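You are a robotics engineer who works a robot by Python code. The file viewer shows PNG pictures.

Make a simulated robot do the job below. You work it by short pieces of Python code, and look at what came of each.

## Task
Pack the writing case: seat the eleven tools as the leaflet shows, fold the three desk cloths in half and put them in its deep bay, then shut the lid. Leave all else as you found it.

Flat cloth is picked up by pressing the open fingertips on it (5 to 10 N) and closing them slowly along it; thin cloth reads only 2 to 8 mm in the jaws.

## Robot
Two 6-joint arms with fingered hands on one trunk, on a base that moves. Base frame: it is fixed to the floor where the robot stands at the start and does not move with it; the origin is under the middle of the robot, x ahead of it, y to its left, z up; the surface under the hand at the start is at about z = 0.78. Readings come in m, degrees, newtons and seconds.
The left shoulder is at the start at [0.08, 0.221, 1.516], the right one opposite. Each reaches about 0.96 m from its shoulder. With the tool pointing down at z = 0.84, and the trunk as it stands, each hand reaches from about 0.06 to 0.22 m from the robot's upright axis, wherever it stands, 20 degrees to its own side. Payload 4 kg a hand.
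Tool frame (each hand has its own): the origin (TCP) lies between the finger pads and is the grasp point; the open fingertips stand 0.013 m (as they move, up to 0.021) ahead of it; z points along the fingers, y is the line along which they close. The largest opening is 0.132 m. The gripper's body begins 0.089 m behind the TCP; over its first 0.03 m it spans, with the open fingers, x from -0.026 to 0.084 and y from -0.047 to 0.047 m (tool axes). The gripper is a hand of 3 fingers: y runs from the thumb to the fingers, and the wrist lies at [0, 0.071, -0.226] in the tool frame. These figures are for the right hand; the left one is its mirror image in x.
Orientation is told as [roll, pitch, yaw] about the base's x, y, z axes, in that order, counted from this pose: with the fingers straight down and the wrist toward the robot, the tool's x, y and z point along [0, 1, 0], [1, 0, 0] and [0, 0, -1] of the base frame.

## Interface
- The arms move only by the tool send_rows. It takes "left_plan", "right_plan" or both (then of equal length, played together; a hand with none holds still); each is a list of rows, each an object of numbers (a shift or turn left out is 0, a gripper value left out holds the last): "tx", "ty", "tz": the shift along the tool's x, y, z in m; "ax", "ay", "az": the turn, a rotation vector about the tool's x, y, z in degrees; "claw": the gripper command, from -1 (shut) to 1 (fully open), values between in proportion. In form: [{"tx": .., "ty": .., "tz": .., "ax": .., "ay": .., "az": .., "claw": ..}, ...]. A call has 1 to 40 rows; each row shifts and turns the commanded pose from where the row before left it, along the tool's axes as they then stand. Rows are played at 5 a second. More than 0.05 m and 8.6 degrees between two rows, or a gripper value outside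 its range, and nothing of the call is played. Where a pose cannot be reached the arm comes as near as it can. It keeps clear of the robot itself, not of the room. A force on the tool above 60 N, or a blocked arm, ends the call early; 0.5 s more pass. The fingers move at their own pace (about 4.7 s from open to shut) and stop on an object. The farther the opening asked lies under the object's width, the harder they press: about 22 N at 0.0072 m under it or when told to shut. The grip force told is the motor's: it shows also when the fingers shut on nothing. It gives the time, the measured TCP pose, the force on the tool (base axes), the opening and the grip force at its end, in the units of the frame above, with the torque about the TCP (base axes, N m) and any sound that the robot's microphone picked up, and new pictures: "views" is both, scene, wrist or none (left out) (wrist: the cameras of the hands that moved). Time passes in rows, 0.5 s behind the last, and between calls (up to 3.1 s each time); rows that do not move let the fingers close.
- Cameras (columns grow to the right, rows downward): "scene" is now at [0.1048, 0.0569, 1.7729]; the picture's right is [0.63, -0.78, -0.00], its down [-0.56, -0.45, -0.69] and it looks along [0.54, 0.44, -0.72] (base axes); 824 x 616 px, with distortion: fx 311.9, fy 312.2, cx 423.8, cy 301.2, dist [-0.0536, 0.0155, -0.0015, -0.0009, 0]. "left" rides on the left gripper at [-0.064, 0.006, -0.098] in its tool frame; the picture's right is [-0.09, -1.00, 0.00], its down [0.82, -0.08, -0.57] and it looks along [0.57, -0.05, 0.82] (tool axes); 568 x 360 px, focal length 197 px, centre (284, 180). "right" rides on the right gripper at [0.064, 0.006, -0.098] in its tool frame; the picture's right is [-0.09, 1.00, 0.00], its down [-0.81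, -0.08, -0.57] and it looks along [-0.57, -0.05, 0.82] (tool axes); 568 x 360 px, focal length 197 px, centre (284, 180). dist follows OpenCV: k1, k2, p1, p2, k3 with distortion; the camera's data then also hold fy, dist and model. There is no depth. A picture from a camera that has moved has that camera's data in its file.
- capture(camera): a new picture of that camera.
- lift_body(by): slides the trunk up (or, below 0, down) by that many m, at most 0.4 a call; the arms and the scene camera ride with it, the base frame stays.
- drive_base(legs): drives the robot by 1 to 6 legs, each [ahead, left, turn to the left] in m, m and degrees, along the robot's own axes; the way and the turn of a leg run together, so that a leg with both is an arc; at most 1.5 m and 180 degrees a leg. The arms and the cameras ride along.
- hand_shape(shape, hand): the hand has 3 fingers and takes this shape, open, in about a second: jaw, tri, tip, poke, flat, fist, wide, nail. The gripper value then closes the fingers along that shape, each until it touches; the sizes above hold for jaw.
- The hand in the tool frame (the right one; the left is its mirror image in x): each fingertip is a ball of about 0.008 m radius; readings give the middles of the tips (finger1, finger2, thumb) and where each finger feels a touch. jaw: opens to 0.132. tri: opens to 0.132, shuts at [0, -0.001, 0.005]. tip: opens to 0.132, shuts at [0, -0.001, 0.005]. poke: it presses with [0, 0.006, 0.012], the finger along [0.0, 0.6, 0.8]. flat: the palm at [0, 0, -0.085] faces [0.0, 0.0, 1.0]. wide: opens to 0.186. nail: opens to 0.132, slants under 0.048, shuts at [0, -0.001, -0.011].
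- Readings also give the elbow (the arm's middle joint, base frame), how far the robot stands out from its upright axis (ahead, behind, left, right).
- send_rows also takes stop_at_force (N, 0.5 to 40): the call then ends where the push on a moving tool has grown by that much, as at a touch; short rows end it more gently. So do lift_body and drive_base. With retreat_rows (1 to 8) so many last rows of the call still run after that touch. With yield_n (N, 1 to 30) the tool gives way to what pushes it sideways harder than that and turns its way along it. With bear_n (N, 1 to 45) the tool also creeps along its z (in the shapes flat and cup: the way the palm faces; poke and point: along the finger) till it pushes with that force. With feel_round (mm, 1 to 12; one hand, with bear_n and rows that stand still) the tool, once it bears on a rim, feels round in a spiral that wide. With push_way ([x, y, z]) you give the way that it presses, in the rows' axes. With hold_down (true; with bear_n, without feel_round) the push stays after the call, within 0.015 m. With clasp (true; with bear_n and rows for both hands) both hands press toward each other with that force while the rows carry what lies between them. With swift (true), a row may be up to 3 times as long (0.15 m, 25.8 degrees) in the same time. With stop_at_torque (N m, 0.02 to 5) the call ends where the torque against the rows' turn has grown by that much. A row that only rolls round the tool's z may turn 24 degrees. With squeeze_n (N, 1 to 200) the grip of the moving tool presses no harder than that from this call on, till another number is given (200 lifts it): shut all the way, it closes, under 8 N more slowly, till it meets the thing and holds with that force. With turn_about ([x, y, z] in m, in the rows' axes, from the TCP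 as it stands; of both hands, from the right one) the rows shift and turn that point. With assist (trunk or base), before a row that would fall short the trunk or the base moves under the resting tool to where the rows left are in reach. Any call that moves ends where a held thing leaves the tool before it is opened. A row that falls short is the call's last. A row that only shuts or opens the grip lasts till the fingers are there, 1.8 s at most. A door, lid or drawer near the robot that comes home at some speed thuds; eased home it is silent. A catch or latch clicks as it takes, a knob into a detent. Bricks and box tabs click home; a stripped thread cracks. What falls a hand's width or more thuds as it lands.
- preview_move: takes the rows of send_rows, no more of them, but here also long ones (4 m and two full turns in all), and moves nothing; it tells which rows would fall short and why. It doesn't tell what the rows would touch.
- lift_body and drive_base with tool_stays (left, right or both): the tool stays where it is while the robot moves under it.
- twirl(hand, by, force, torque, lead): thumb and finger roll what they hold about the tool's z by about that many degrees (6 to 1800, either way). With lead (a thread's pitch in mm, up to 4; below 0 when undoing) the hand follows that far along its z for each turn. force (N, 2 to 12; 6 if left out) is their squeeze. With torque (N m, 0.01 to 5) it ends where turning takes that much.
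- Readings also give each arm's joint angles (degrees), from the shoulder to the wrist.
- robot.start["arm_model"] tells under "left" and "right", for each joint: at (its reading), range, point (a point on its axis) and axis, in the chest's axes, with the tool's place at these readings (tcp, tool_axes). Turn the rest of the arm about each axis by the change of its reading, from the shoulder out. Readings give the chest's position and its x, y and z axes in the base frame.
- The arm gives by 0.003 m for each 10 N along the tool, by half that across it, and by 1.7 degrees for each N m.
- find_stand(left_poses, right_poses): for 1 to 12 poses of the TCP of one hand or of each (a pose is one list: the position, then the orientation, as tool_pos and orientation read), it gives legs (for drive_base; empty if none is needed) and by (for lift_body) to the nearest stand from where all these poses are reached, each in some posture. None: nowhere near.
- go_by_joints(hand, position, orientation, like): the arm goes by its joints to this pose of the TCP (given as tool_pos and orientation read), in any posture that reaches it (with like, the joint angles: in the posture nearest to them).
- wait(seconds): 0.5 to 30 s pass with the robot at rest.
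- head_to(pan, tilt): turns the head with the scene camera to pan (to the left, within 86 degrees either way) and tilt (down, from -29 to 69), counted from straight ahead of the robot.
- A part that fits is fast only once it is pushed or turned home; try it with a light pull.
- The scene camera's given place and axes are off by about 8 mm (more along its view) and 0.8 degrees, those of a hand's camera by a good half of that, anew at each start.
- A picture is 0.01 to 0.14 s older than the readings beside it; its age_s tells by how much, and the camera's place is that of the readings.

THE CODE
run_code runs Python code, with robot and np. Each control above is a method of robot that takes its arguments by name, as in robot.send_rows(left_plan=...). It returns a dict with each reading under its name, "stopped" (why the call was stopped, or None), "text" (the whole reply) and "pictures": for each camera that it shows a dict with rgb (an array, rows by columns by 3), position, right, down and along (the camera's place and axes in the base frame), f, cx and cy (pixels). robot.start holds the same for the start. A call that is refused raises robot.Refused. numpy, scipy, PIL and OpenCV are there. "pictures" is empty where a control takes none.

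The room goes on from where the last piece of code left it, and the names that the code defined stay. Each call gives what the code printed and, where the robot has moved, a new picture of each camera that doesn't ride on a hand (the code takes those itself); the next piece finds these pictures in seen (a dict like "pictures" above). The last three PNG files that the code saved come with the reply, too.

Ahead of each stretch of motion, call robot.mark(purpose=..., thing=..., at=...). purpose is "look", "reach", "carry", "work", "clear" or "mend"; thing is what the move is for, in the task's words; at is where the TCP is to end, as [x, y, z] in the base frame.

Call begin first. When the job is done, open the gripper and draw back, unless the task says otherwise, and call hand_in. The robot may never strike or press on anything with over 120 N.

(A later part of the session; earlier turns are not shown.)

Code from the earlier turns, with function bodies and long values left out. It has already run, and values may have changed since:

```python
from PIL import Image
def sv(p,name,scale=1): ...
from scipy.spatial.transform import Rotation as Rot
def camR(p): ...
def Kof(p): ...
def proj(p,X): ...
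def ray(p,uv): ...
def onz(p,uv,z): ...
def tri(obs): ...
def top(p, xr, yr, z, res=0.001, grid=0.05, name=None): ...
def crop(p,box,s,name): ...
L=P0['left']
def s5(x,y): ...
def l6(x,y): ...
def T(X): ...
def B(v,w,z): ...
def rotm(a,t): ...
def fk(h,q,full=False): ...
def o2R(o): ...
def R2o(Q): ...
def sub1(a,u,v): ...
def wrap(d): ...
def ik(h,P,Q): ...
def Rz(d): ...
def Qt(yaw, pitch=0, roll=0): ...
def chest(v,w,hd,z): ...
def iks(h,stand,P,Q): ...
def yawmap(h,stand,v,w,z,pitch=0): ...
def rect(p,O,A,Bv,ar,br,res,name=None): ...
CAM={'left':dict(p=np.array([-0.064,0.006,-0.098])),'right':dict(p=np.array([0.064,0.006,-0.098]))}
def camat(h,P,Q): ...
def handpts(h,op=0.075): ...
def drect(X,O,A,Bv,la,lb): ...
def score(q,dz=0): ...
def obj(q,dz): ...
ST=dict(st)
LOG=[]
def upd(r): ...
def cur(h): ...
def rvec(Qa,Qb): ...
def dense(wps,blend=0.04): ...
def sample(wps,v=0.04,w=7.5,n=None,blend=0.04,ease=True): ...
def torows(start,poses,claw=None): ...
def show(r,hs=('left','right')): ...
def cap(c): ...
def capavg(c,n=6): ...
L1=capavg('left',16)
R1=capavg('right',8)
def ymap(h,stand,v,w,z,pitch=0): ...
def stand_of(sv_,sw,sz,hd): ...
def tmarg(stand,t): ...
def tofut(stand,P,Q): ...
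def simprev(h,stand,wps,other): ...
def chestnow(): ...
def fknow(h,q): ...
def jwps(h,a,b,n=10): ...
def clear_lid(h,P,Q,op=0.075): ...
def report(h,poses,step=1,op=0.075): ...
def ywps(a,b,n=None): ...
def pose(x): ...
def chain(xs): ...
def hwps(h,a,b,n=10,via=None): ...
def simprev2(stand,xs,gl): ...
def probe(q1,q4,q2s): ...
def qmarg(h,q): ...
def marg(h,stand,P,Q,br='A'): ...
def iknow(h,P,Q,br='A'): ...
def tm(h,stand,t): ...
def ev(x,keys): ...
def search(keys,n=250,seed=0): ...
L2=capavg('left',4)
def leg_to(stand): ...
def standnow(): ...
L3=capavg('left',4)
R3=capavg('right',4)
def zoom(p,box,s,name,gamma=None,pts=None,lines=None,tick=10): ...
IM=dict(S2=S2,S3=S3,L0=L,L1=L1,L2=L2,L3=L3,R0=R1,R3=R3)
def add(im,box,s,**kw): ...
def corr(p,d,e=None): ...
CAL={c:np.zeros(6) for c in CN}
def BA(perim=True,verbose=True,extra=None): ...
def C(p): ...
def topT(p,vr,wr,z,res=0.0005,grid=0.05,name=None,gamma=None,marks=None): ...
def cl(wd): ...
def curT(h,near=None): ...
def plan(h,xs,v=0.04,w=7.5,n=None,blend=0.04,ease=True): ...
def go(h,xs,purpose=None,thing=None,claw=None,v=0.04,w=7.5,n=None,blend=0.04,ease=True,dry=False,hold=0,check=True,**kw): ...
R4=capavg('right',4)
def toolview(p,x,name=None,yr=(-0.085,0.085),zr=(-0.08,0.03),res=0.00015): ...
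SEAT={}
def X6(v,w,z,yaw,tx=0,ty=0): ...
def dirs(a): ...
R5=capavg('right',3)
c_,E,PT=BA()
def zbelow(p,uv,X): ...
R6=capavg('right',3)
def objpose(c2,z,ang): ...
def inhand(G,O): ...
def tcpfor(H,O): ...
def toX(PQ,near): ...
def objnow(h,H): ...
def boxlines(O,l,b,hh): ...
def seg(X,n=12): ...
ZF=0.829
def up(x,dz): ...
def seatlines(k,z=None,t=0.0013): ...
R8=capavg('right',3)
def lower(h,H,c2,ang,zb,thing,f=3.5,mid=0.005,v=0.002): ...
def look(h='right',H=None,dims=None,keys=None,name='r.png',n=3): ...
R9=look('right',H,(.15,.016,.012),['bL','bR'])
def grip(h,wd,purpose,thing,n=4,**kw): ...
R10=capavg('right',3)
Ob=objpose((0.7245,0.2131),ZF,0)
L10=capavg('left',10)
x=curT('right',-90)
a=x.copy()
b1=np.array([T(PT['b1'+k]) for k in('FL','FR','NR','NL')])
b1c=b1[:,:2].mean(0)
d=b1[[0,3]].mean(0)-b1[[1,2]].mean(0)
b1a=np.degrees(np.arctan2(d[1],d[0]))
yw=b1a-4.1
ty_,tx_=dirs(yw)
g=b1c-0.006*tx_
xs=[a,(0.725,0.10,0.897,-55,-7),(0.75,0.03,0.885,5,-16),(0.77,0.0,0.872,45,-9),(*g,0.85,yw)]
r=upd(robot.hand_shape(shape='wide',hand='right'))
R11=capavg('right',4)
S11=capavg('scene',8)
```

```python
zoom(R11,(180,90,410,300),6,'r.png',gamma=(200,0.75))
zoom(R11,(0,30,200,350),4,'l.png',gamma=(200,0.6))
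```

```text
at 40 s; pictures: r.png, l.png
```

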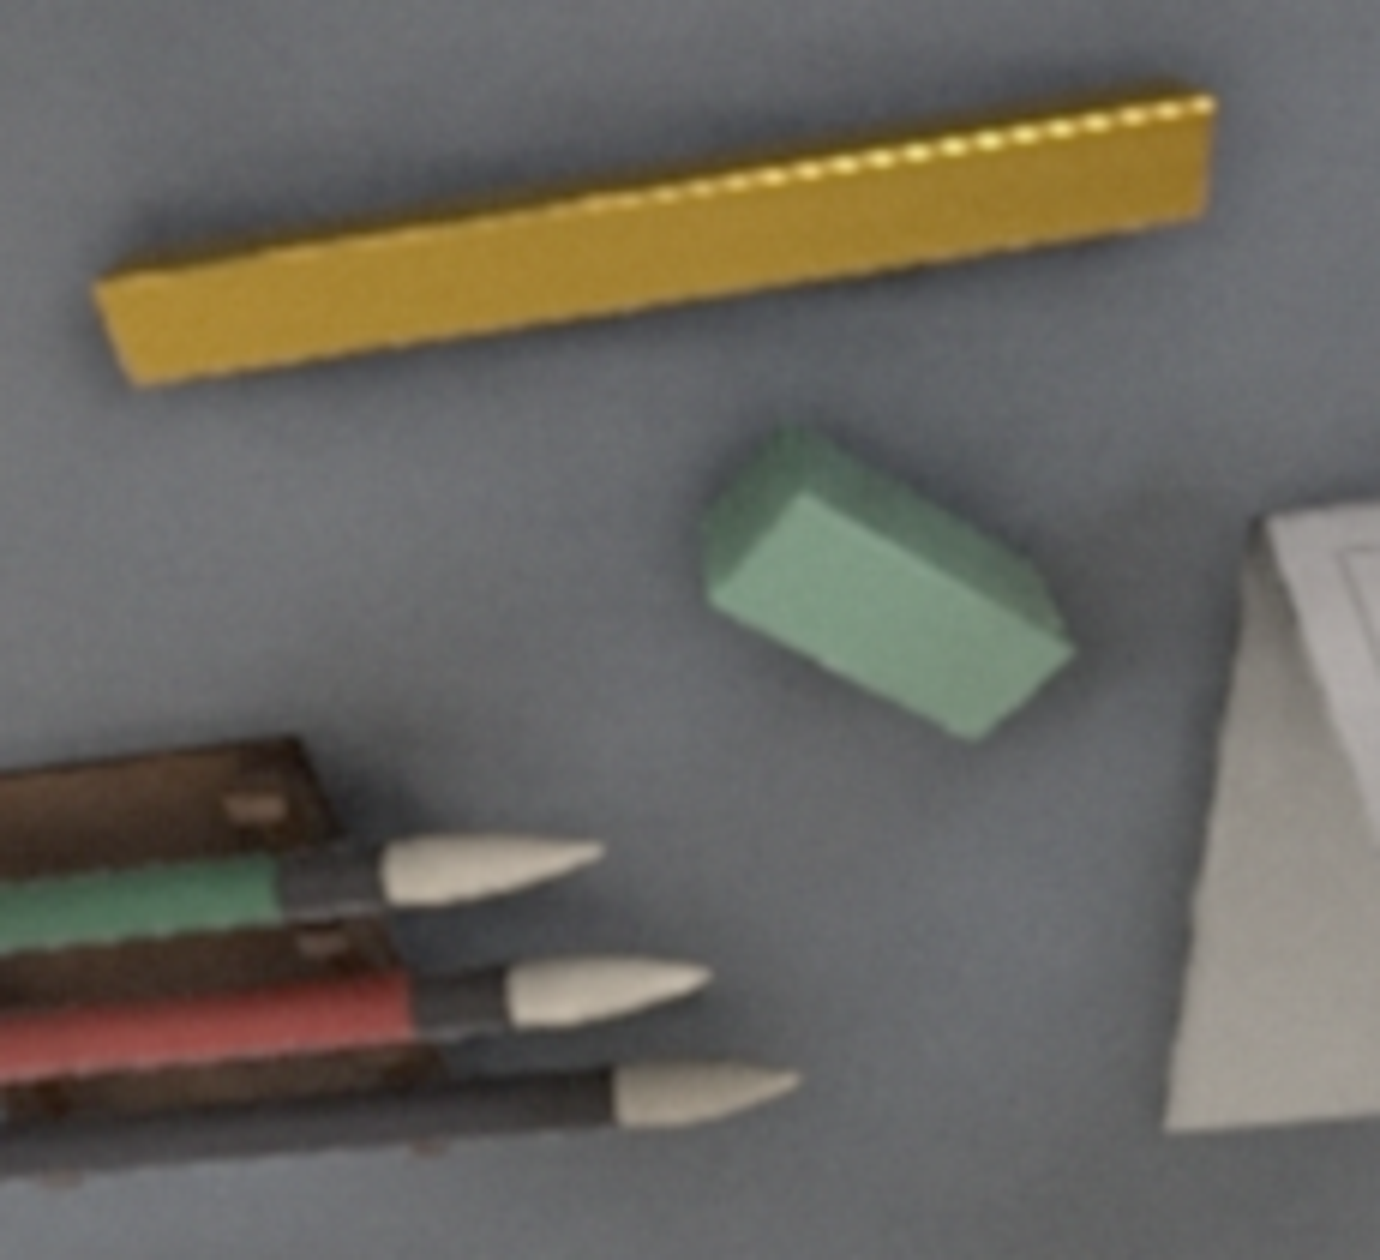

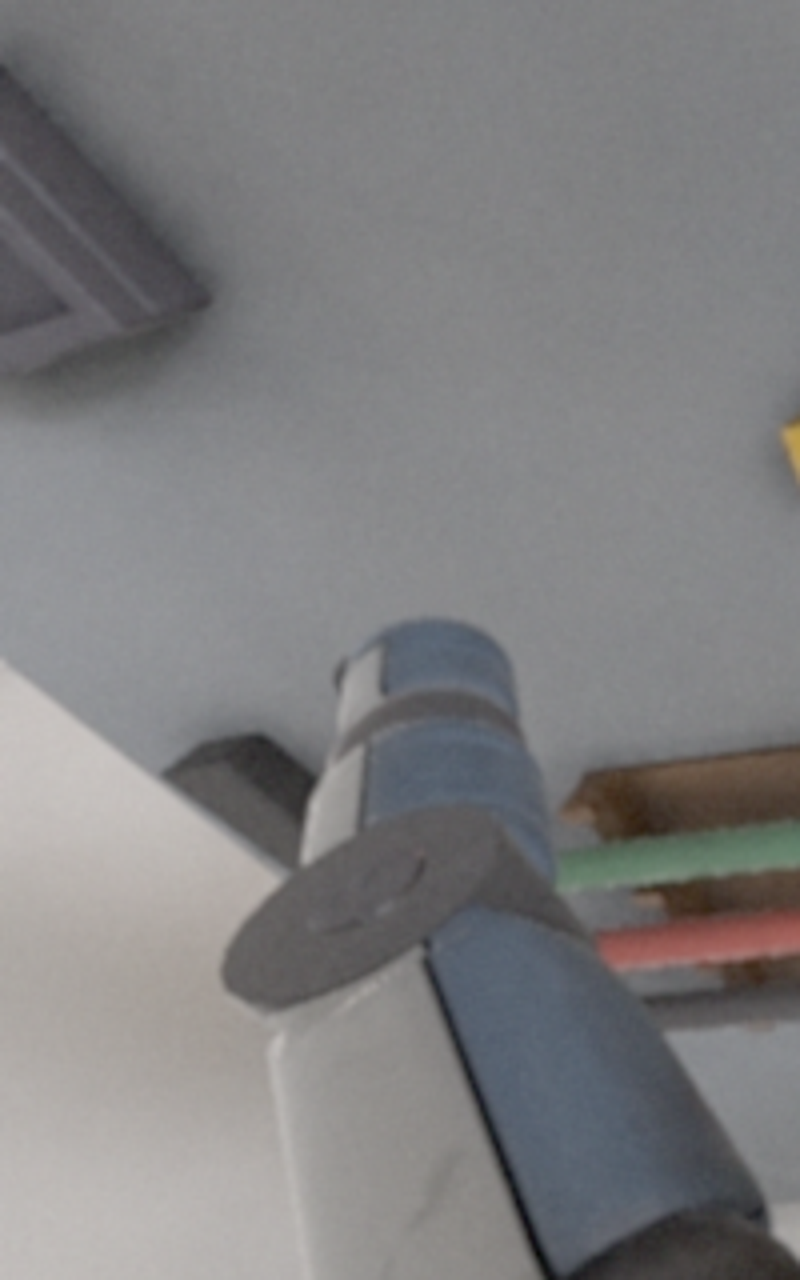

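```python
def balloutline(p,Xc,r):
    d=Xc-p['position'];D=np.linalg.norm(d);d=d/D;a=np.cross(d,[0,0,1.]) if abs(d[2])<.99 else np.cross(d,[1.,0,0]);a/=np.linalg.norm(a);b=np.cross(d,a)
    u=np.linspace(0,2*np.pi,50);return Xc-d*r*r/D+r*np.sqrt(1-(r/D)**2)*(np.cos(u)[:,None]*a+np.sin(u)[:,None]*b)
def tipsw(p):
    h=p['cam'];s_=p['st'];return np.array(s_[h+'_tool_pos'])+np.array(s_[h+'_fingertips'])@o2R(s_[h+'_orientation']).T
def tipmosaic(ps,name):
    I=Image.new('RGB',(3*400,400*len(ps)))
    for j,p0 in enumerate(ps):
        p=C(p0)
        for i,Xc in enumerate(tipsw(p0)):
            u,v=proj(p,Xc)[0].astype(int);I.paste(zoom(p,(u-25,v-25,u+25,v+25),8,None,gamma=(200,0.6),lines=[balloutline(p,Xc,0.008)]),(i*400,j*400))
    I.save(name)
tipmosaic([R4,R3,R11],'r.png');tipmosaic([L2,L3],'l.png')
```

```text
at 40 s; pictures: r.png, l.png
```

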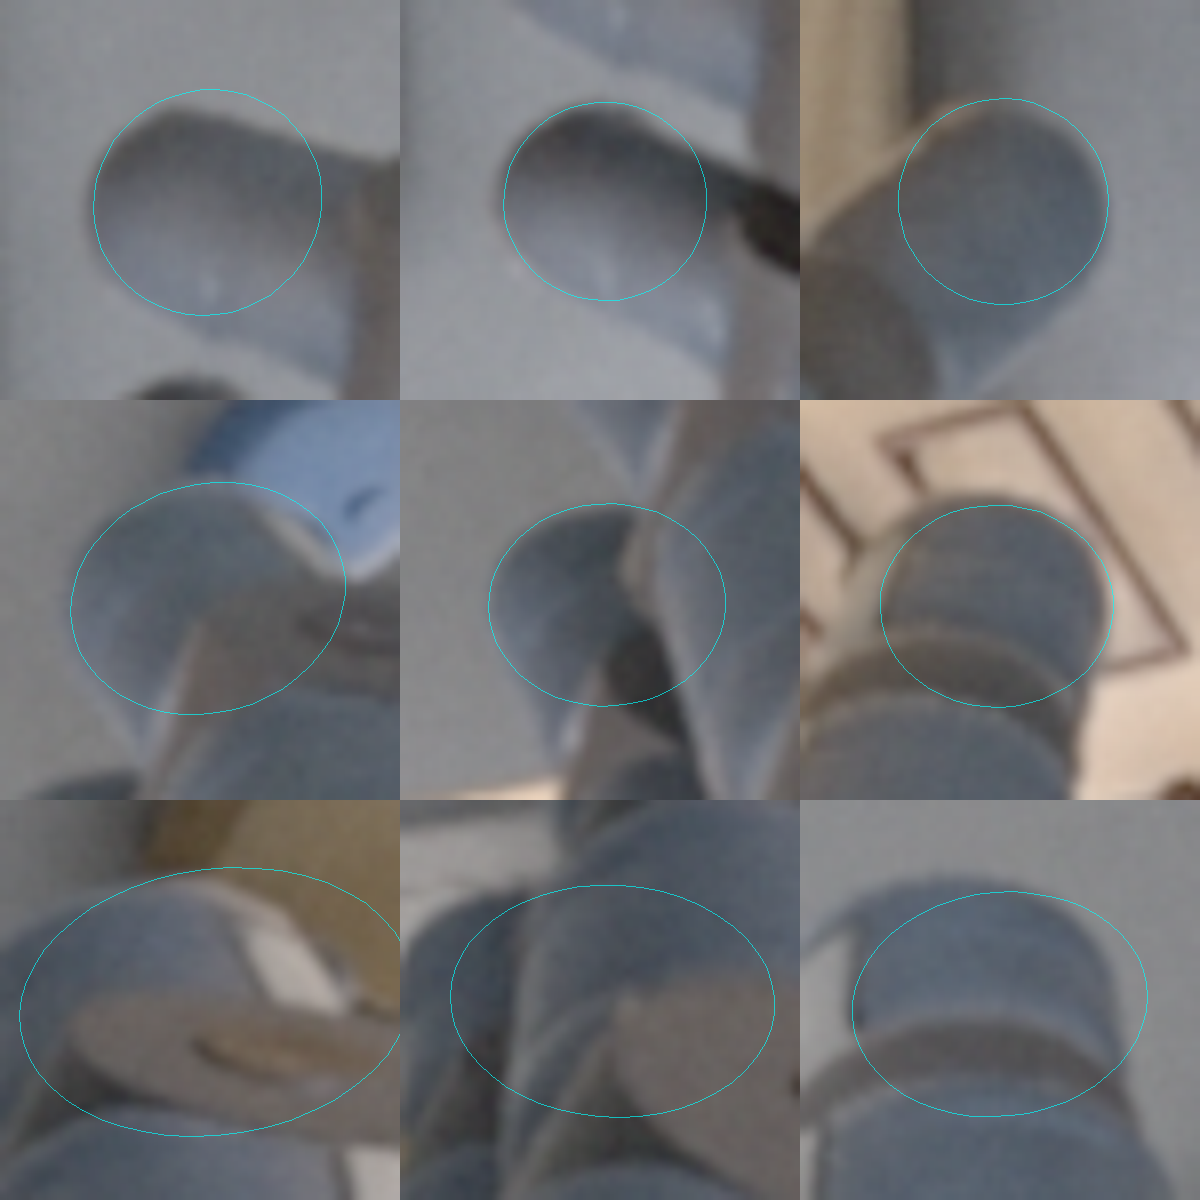

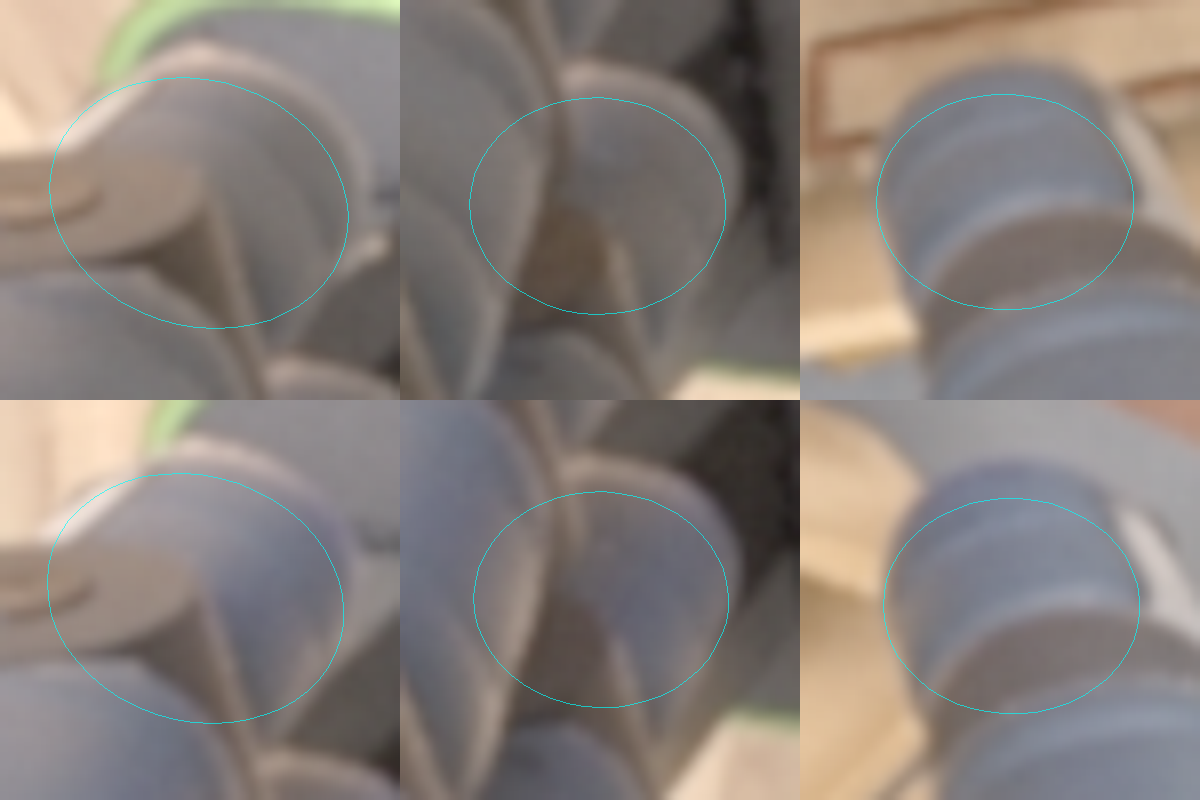

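```python
R12=capavg('right',3)
for nm,p in dict(R1=R1,R3=R3,R4=R4,R5=R5,R6=R6,R8=R8,R9=R9,R10=R10,R11=R11,R12=R12).items():
    s_=p['st'];P=np.array(s_['right_tool_pos']);Q=o2R(s_['right_orientation'])
    print(nm,(Q.T@(p['position']-P)*1e3).round(1),Rot.from_matrix(camR(p)@Q@CAM['right']['R'].T).as_rotvec(degrees=True).round(2),p['f'],p['cx'],p['cy'],p['age_s'])
print(np.abs(R12['avg']-R11['avg']).mean())
zoom(C(R12),(0,0,568,360),2.5,'r.png',gamma=(200,0.6),lines=[balloutline(C(R12),Xc,0.008) for Xc in tipsw(R12)])
```

```text
R1 [ 62.5   6.3 -98.5] [ 0.07 -0.03 -0.01] 197.3 284.0 180.0 0.093
R3 [ 63.9   7.4 -98.6] [-0.04  0.05  0.04] 197.3 284.0 180.0 0.079
R4 [ 63.4   7.3 -98.5] [ 0.03 -0.03  0.01] 197.3 284.0 180.0 0.087
R5 [ 63.4   7.5 -98.6] [-0.01  0.05  0.02] 197.3 284.0 180.0 0.086
R6 [ 63.4   7.4 -98.5] [0.03 0.02 0.05] 197.3 284.0 180.0 0.082
R8 [ 63.8   7.7 -98.5] [0.04 0.05 0.01] 197.3 284.0 180.0 0.108
R9 [ 63.7   7.5 -98.8] [-0.02  0.04  0.01] 197.3 284.0 180.0 0.08
R10 [ 63.6   7.4 -98.8] [-0.05  0.   -0.03] 197.3 284.0 180.0 0.088
R11 [ 64.    4.5 -98.6] [0.07 0.05 0.04] 197.3 284.0 180.0 0.102
R12 [ 64.    4.5 -98.6] [0.07 0.05 0.04] 197.3 284.0 180.0 0.102
3.400886
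at 40 s; pictures: r.png
```

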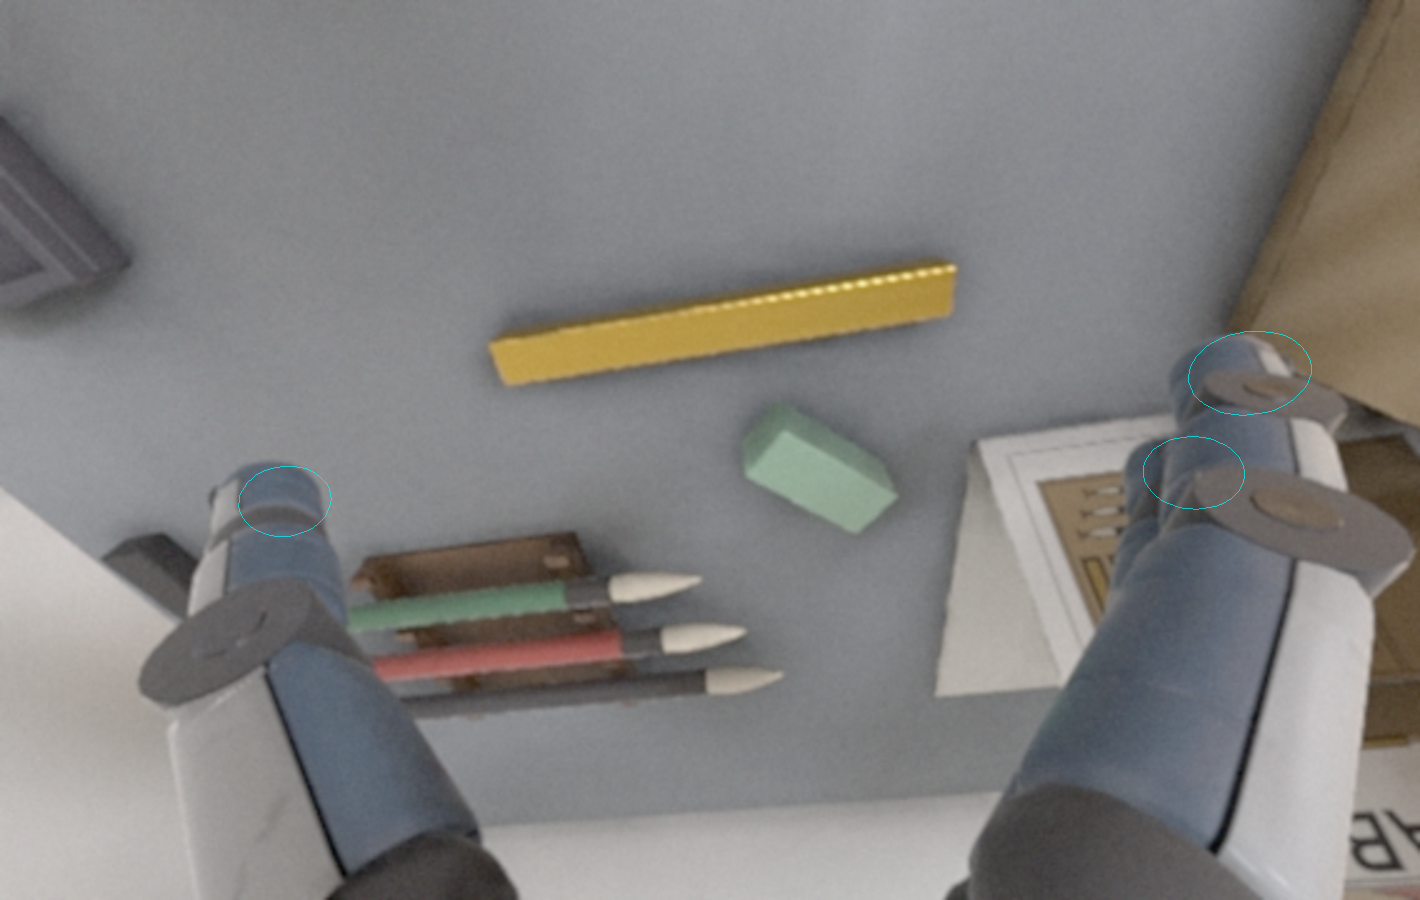

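```python
NOM={'right':np.array([0.064,0.006,-0.0985]),'left':np.array([-0.064,0.006,-0.098])}
def fixp(p):
    if p['cam']!='scene' and 'pos0' not in p:
        h=p['cam'];p['pos0']=p['position'];p['position']=np.array(p['st'][h+'_tool_pos'])+o2R(p['st'][h+'_orientation'])@NOM[h]
    return p
for p in LOG: fixp(p)
def cap(c):
    r=robot.capture(camera=c);p=r['pictures'][c]
    p['cam']=c;p['st']=dict(ST);LOG.append(p);return fixp(p)
for p in (L,L1,L2,L3): print((p['pos0']-p['position']).round(4))
add('R11',(180,90),6,b1NR=(92,285),b1FR=(135,388),b1NL=(1217,98),b1FL=(1206,213),rG=(610,849),rR=(716,973),rK=(805,1078),leafBR=(1265,514),gsNL=(805,488),gsNR=(707,598),gsFR=(974,744),gsFL=(1078,650))
add('L0',(100,0),3.5,gsNR=(727,520),gsNL=(767,550),gsFL=(710,632),gsFR=(673,604))
add('R4',(300,0),4,gsNL=(633,180),gsNR=(793,66))
c_,E,PT=BA();CAL.update(c_)
print({k:T(X).tolist() for k,X in PT.items()})
tipmosaic([R4,R3,R11],'r.png');tipmosaic([L2,L3],'l.png')
```

```text
[-0.0006 -0.0002 -0.0014]
[-0.0004 -0.0004 -0.0014]
[-0.0006 -0.0004 -0.0015]
[-0.0005 -0.0003 -0.0014]
scene [-2.97  5.81 14.24  0.92 -0.31 -0.02] +- [3.04 3.41 2.32 0.19 0.16 0.13]
left [-1.6  -0.04  6.17  0.36 -0.03  0.47] +- [0.92 1.01 1.18 0.09 0.09 0.1 ]
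right [-1.37  0.74 -1.25 -0.28  0.22  0.09] +- [0.5  1.06 1.18 0.12 0.11 0.1 ]
L0 [-0.26 -0.23 -0.04 -0.04  0.03  0.05] rms 0.44
L1 [-0.02  0.05 -0.15 -0.   -0.01  0.01] rms 0.10
L2 [ 0.2   0.08  0.31  0.08 -0.    0.01] rms 0.40
L3 [ 0.01  0.09 -0.02 -0.02 -0.01 -0.05] rms 0.51
R0 [-0.13  0.31 -0.01  0.03  0.02 -0.01] rms 0.13
R11 [ 0.37 -0.45  0.5  -0.05 -0.03 -0.04] rms 0.39
R3 [ 0.19  0.57 -0.29  0.03 -0.02  0.05] rms 0.41
R4 [-0.05 -0.17  0.01  0.01  0.04  0.04] rms 0.24
R5 [-0.44 -0.22 -0.23 -0.03  0.01 -0.03] rms 0.21
S2 [-0.02  0.   -0.07 -0.01  0.03  0.03] rms 0.35
S3 [-0.01  0.05  0.12  0.03 -0.03 -0.03] rms 0.24
[('R3', 'bRFL', array([-0.6,  1.4])), ('R3', 'tipG', array([1.5, 0.5])), ('L2', 'gnFR', array([-1.4,  0.9])), ('L2', 'bLFR', array([-1.2,  0.9])), ('L3', 'gnNR', array([-0.6, -1. ])), ('L3', 'tipR', array([-0.7,  1.3])), ('L0', 'cFRb', array([-1.3, -0.7])), ('R11', 'b1FR', array([ 0.5, -1.1]))]
{'b1FL': [0.7919, 0.0457, 0.7924], 'b1FR': [0.791, -0.1051, 0.7926], 'b1NL': [0.776, 0.0453, 0.7935], 'b1NR': [0.7757, -0.1048, 0.7938], 'b2FL': [0.8141, 0.1184, 0.7938], 'b2FR': [0.8174, 0.1028, 0.7939], 'b2NL': [0.6671, 0.0854, 0.7941], 'b2NR': [0.6709, 0.0698, 0.7943], 'bLFL': [0.802, 0.2228, 0.8315], 'bLFR': [0.8028, 0.2021, 0.8306], 'bLNL': [0.6474, 0.2236, 0.8306], 'bLNR': [0.6474, 0.2024, 0.8311], 'bRFL': [0.8023, 0.1873, 0.8308], 'bRFR': [0.8053, 0.1658, 0.8292], 'bRNL': [0.6475, 0.1869, 0.831], 'bRNR': [0.6482, 0.1651, 0.8303], 'bkFL': [0.7287, 0.368, 0.831], 'bkFR': [0.7299, 0.3398, 0.8317], 'bkNL': [0.645, 0.3672, 0.8315], 'bkNR': [0.6446, 0.3391, 0.8298], 'cFLt': [0.8253, 0.6357, 0.8545], 'cFRb': [0.8234, 0.1479, 0.7776], 'cFRt': [0.8238, 0.1495, 0.8566], 'cNLt': [0.5276, 0.6322, 0.8617], 'cNRt': [0.5287, 0.1472, 0.8635], 'gnFL': [0.7163, 0.2818, 0.8316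], 'gnFR': [0.7171, 0.2526, 0.8309], 'gnNL': [0.6562, 0.2827, 0.8317], 'gnNR': [0.6571, 0.2532, 0.8312], 'gsFL': [0.8563, 0.0283, 0.8035], 'gsFR': [0.8718, 0.0115, 0.806], 'gsNL': [0.8197, -0.0121, 0.8026], 'gsNR': [0.8368, -0.0281, 0.8025], 'hingeR': [0.8247, 0.2417, 0.8624], 'isFL': [0.7346, -0.212, 0.7927], 'isFR': [0.7401, -0.2659, 0.8022], 'isNR': [0.6222, -0.2784, 0.8009], 'leafBR': [0.8506, 0.0641, 0.7838], 'leafTR': [1.0081, 0.0663, 1.0406], 'lidTL': [0.8849, 0.6366, 1.151], 'lidTR': [0.8894, 0.1509, 1.1477], 'purNR': [0.5086, 0.6626, 0.779], 'rG': [0.8958, -0.0541, 0.7983], 'rK': [0.9753, -0.0244, 0.7997], 'rR': [0.9356, -0.0393, 0.799], 'rdFL': [0.7194, 0.3249, 0.8316], 'rdFR': [0.7195, 0.3038, 0.8319], 'rdNL': [0.6535, 0.3253, 0.8319], 'rdNR': [0.6543, 0.3033, 0.8308], 'stFL': [0.787, 0.4439, 0.8317], 'stFR': [0.7871, 0.3804, 0.831], 'stNL': [0.6623, 0.4432, 0.8314], 'stNR': [0.6632, 0.3797, 0.8309], 'tabFL': [1.2055, 1.2131, 0.7685], 'tabFR': [1.2097, -0.3536, 0.7751], 'tabNR': [0.4867, -0.3496, 0.7797], 'tipG': [0.5557, 0.2159, 0.8323], 'tipK': [0.6144, 0.1838, 0.828], 'tipR': [0.5852, 0.2002, 0.8308], 'white': [0.5777, 0.0506, 0.801]}
at 40 s; pictures: r.png, l.png
```

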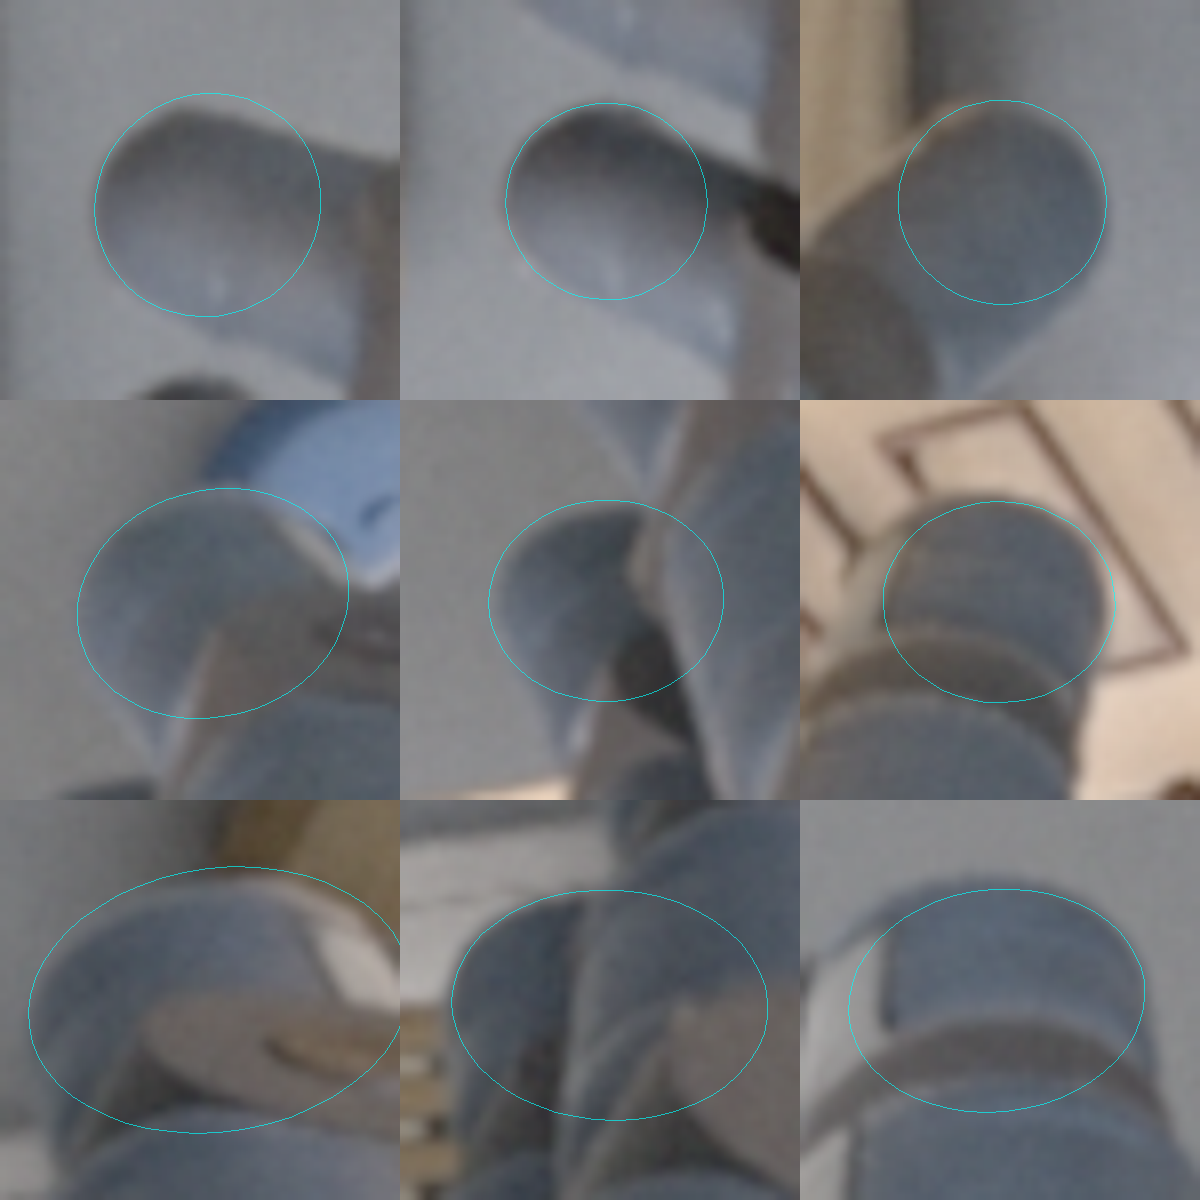

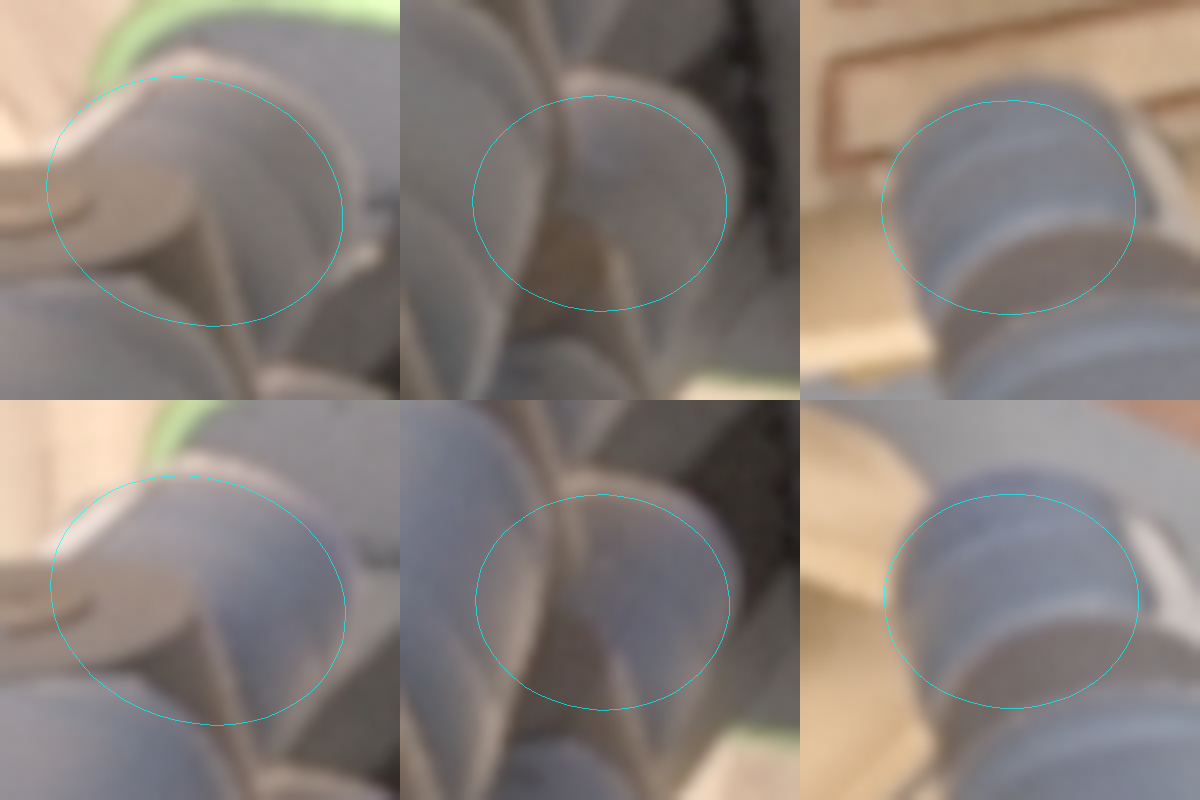

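```python
for k in SEAT: SEAT[k]['v']+=0.0007;SEAT[k]['w']-=0.0004
ZT=0.780;ZF=0.830;ZR=0.833
p=C(R11);q=T(onz(p,np.array([(92,285),(135,388),(1217,98),(1206,213)])/6+(180,90),0.793))[:,:2];print(q)
b1c=q.mean(0);d=q[2:].mean(0)-q[:2].mean(0);b1a=np.degrees(np.arctan2(d[1],d[0]));print(b1c,b1a,np.hypot(*d))
yw=b1a-4.2;ty_,tx_=dirs(yw);g=b1c-0.006*tx_+0.0007*ty_
def clw(wd): return wd/0.093-1
r=go('right',[(*g,0.803,yw)],'reach','second paperweight',v=0.015,claw=clw(0.165));print(r['right_fingertips'])
R13=capavg('right',3);p=C(R13)
zoom(p,(0,0,568,360),2.5,'r.png',gamma=(200,0.7),lines=[balloutline(p,Xc,0.008) for Xc in tipsw(R13)]+boxlines(objpose(b1c,ZT,b1a),.15,.016,.013)[:1])
print(T(tipsw(R13)))
```

```text
[[ 0.7761 -0.1062]
 [ 0.7923 -0.1068]
 [ 0.7768  0.045 ]
 [ 0.7919  0.0452]]
[ 0.784275 -0.0307  ] 89.9433089437841 0.1516000742084251
t=42.0 stopped=None
  right [ 0.7905 -0.03    0.8032] ori(tab) [ 0.2 -0.3 85.9] F [-0.3 -0.2  0. ] w 0.1604 g 0.2 q [-4.6, 4.8, 0.0, 62.9, -36.8, -85.1, -60.6]
   > right joints allow a turn about the tool's z of: [250.0, -90.0]
[[0.0124, 0.0903, -0.0052], [-0.0117, 0.0902, -0.0054], [0.0006, -0.0917, -0.0058]]
[[ 0.7846  0.061   0.8089]
 [ 0.8086  0.0591  0.809 ]
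 [ 0.7833 -0.1214  0.8085]]
at 42 s; pictures: scene, r.png
```

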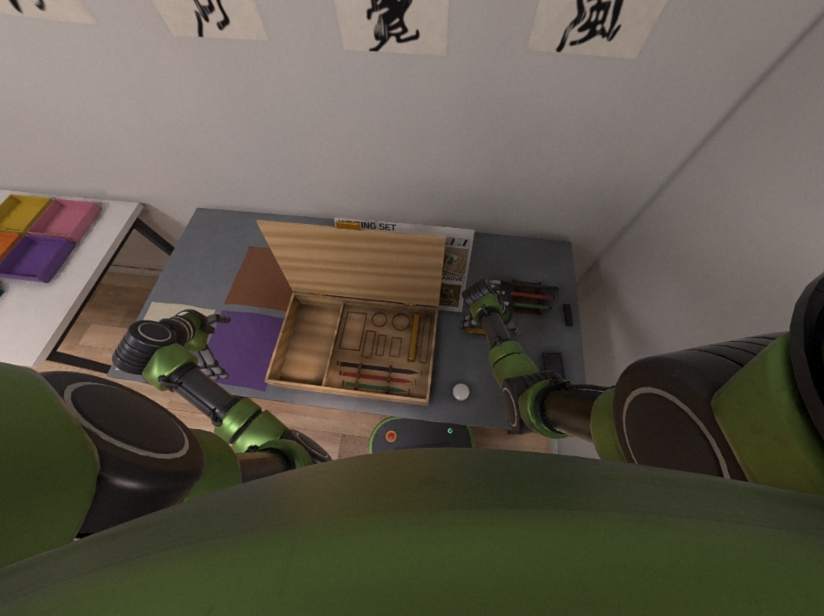

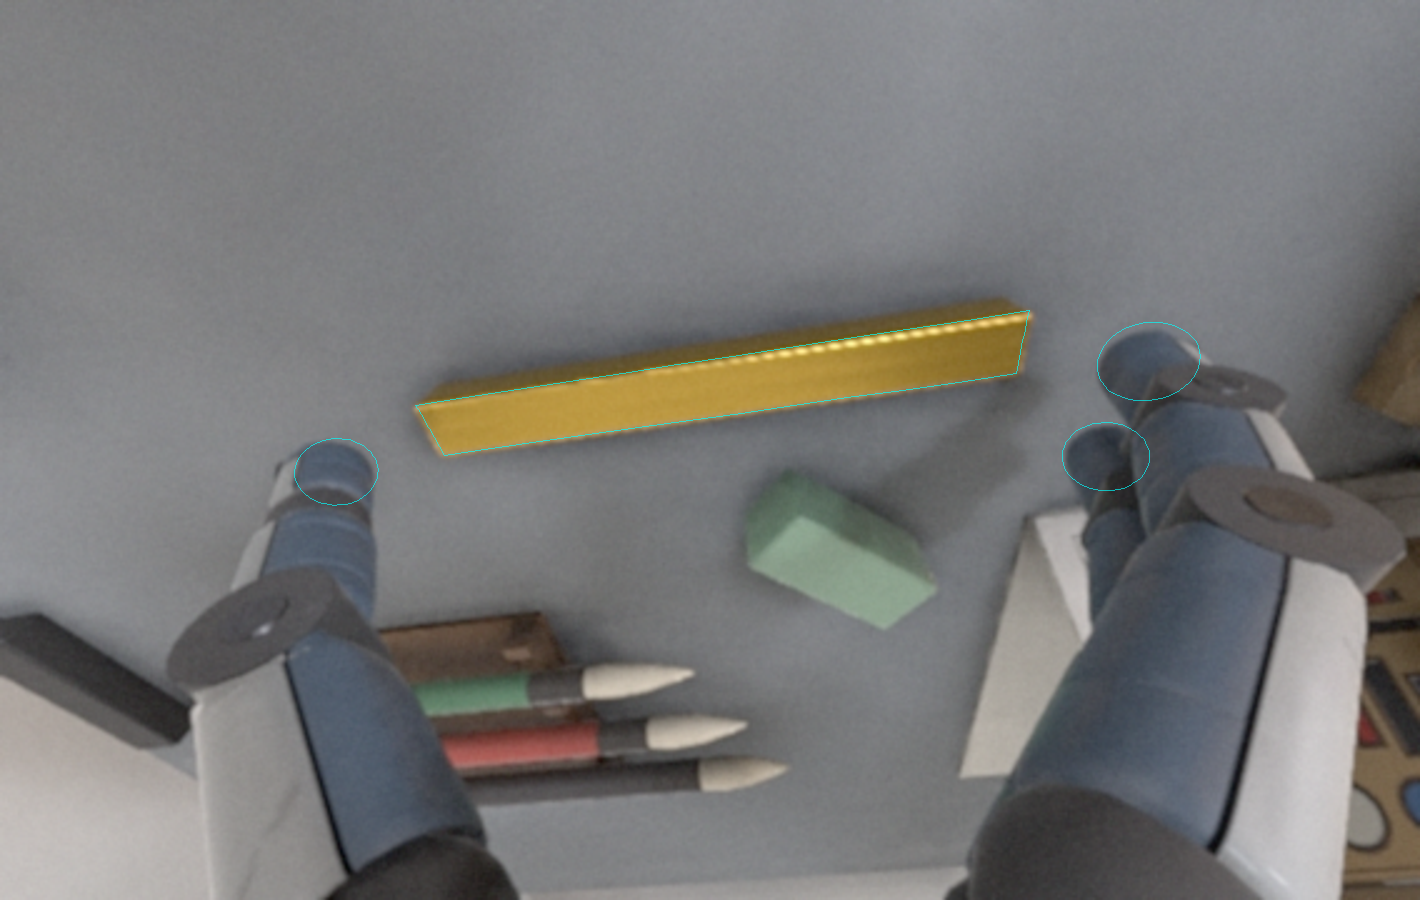

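```python
g2=g+np.array([0.0003,0.0])
r=go('right',[(*g2,0.7902,yw)],'reach','second paperweight',v=0.005,ease=False)
r=grip('right',0.145*0.066/0.093,'reach','second paperweight',n=4)
R14=capavg('right',3);p=C(R14);G14=cur('right')
zoom(p,(0,0,568,360),2.5,'r.png',gamma=(200,0.7),lines=[balloutline(p,Xc,0.008) for Xc in tipsw(R14)]+boxlines(objpose(b1c,ZT,b1a),.15,.016,.013)[:1])
print(T(tipsw(R14)))
```

```text
t=43.0 stopped=None
  right [ 0.7901 -0.0309  0.79  ] ori(tab) [ 0.2  0.2 85.9] F [0.  0.1 0.1] w 0.1604 g 0.1 q [-4.8, 6.2, 0.0, 58.6, -37.4, -83.1, -58.6]
   > right joints allow a turn about the tool's z of: [250.0, -90.0]
t=45.0 stopped=None
  right [ 0.7904 -0.0302  0.7912] ori(tab) [ 0.1  0.4 85.9] F [-0.6  1.2  2.2] w 0.1462 g 2.9 q [-4.9, 6.2, 0.0, 58.7, -37.5, -83.3, -58.6]
   > left_mean force: [-0.43, 0.36, 0.71]
   > right_mean force: [0.1, -0.81, 1.69]
   > right_touch: [[0.011, 0.0775, -0.0033], -, [-0.0007, -0.0719, -0.0022]]
   > right joints allow a turn about the tool's z of: [250.0, -90.0]
[[0.0124, 0.0849, -0.0009], [-0.0115, 0.0802, 0.001], [0.0001, -0.0808, 0.0013]]
[[ 0.7841  0.0554  0.7915]
 [ 0.8076  0.049   0.7896]
 [ 0.7845 -0.1107  0.7905]]
at 45 s; pictures: scene, r.png
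```

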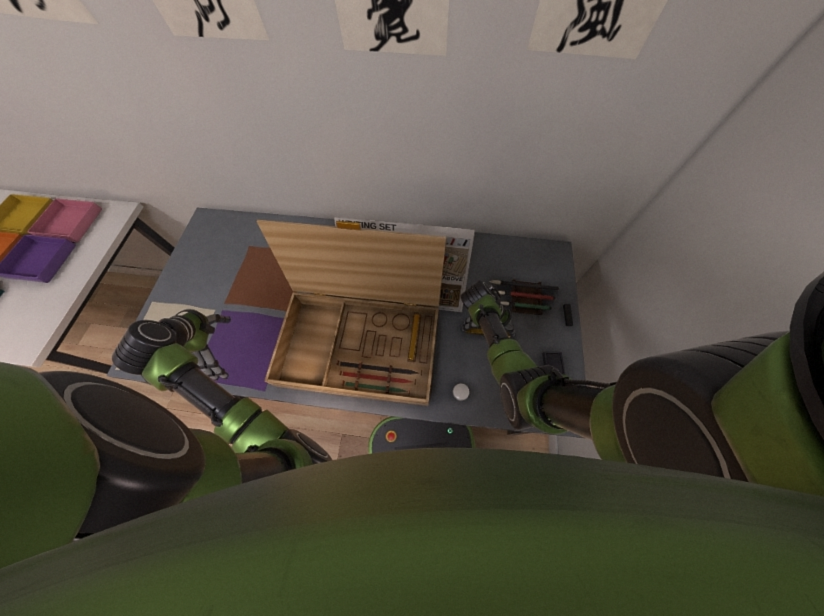

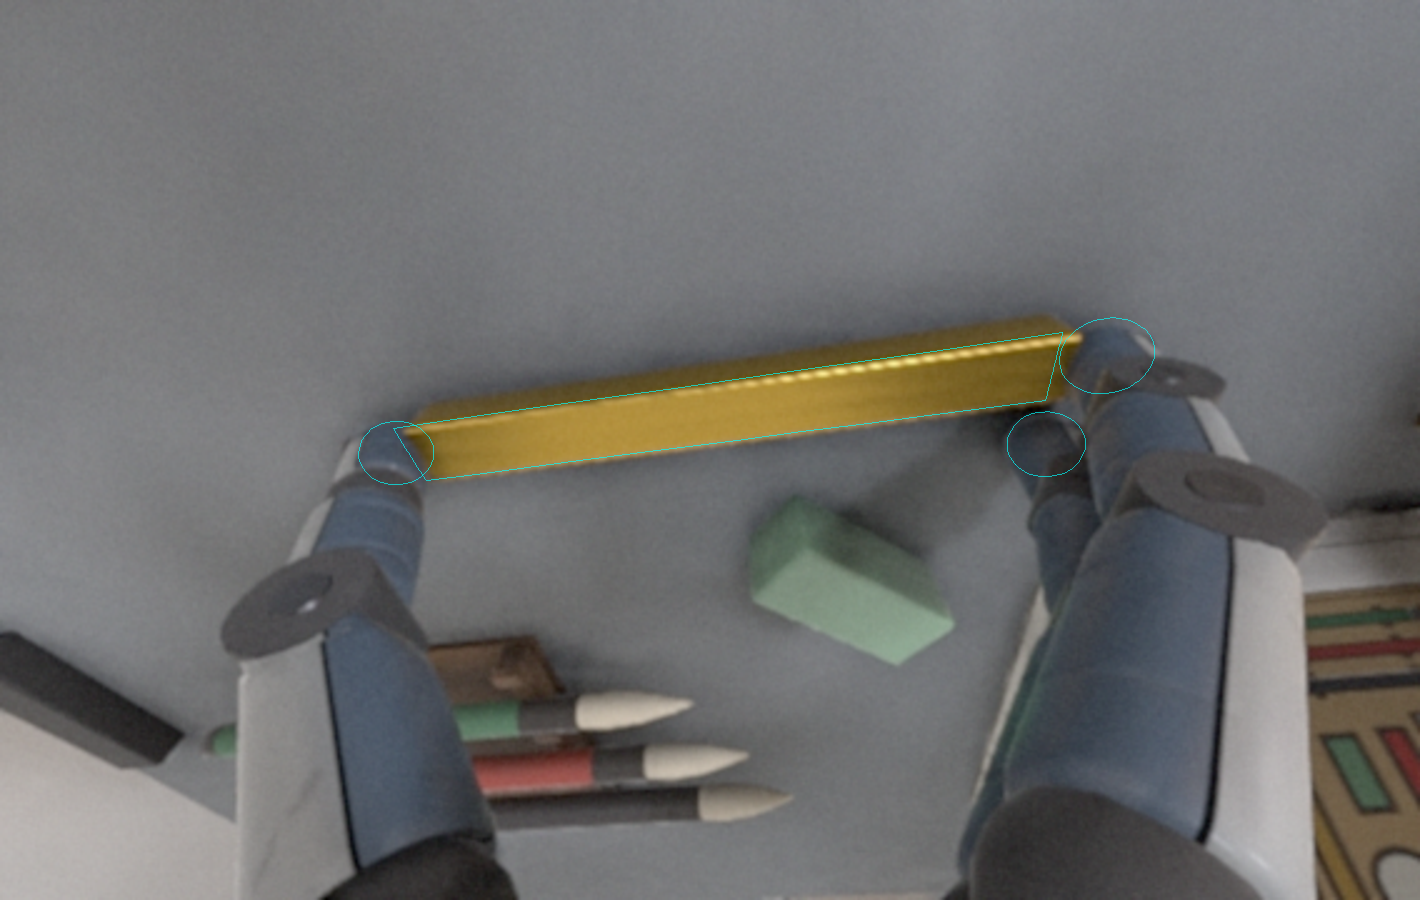

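```python
r=grip('right',0.137*0.066/0.093,'reach','second paperweight',n=2)
R15=capavg('right',3);G15=cur('right');print(T(tipsw(R15)))
if r['right_grasp_force']>8:
    r=go('right',[up(curT('right',86),0.015)],'carry','second paperweight',v=0.006);print(r['right_fingertips'])
R16=capavg('right',3)
zoom(C(R15),(100,90,500,260),3.5,'l.png',gamma=(200,0.7));zoom(C(R16),(100,90,500,260),3.5,'r.png',gamma=(200,0.7))
```

```text
t=46.2 stopped=None
  right [ 0.7905 -0.031   0.792 ] ori(tab) [ 0.   0.3 85.9] F [-0.5  0.8  4.3] w 0.1386 g 6.5 q [-4.8, 6.1, 0.0, 59.0, -37.5, -83.3, -58.6]
   > left_mean force: [-0.49, 0.28, 0.83]
   > right_mean force: [-0.87, -0.29, 4.2]
   > right_touch: [[0.0108, 0.0791, -0.0027], [-0.0123, 0.0723, 0.0121], [0.0003, -0.0705, -0.0021]]
   > right joints allow a turn about the tool's z of: [250.0, -90.0]
[[0.0112, 0.0847, -0.0001], [-0.0118, 0.0718, 0.0047], [-0.0001, -0.079, 0.0018]]
[[ 0.7854  0.0543  0.7917]
 [ 0.8074  0.0398  0.7869]
 [ 0.7849 -0.1098  0.7906]]
at 46 s; pictures: scene, l.png, r.png
```

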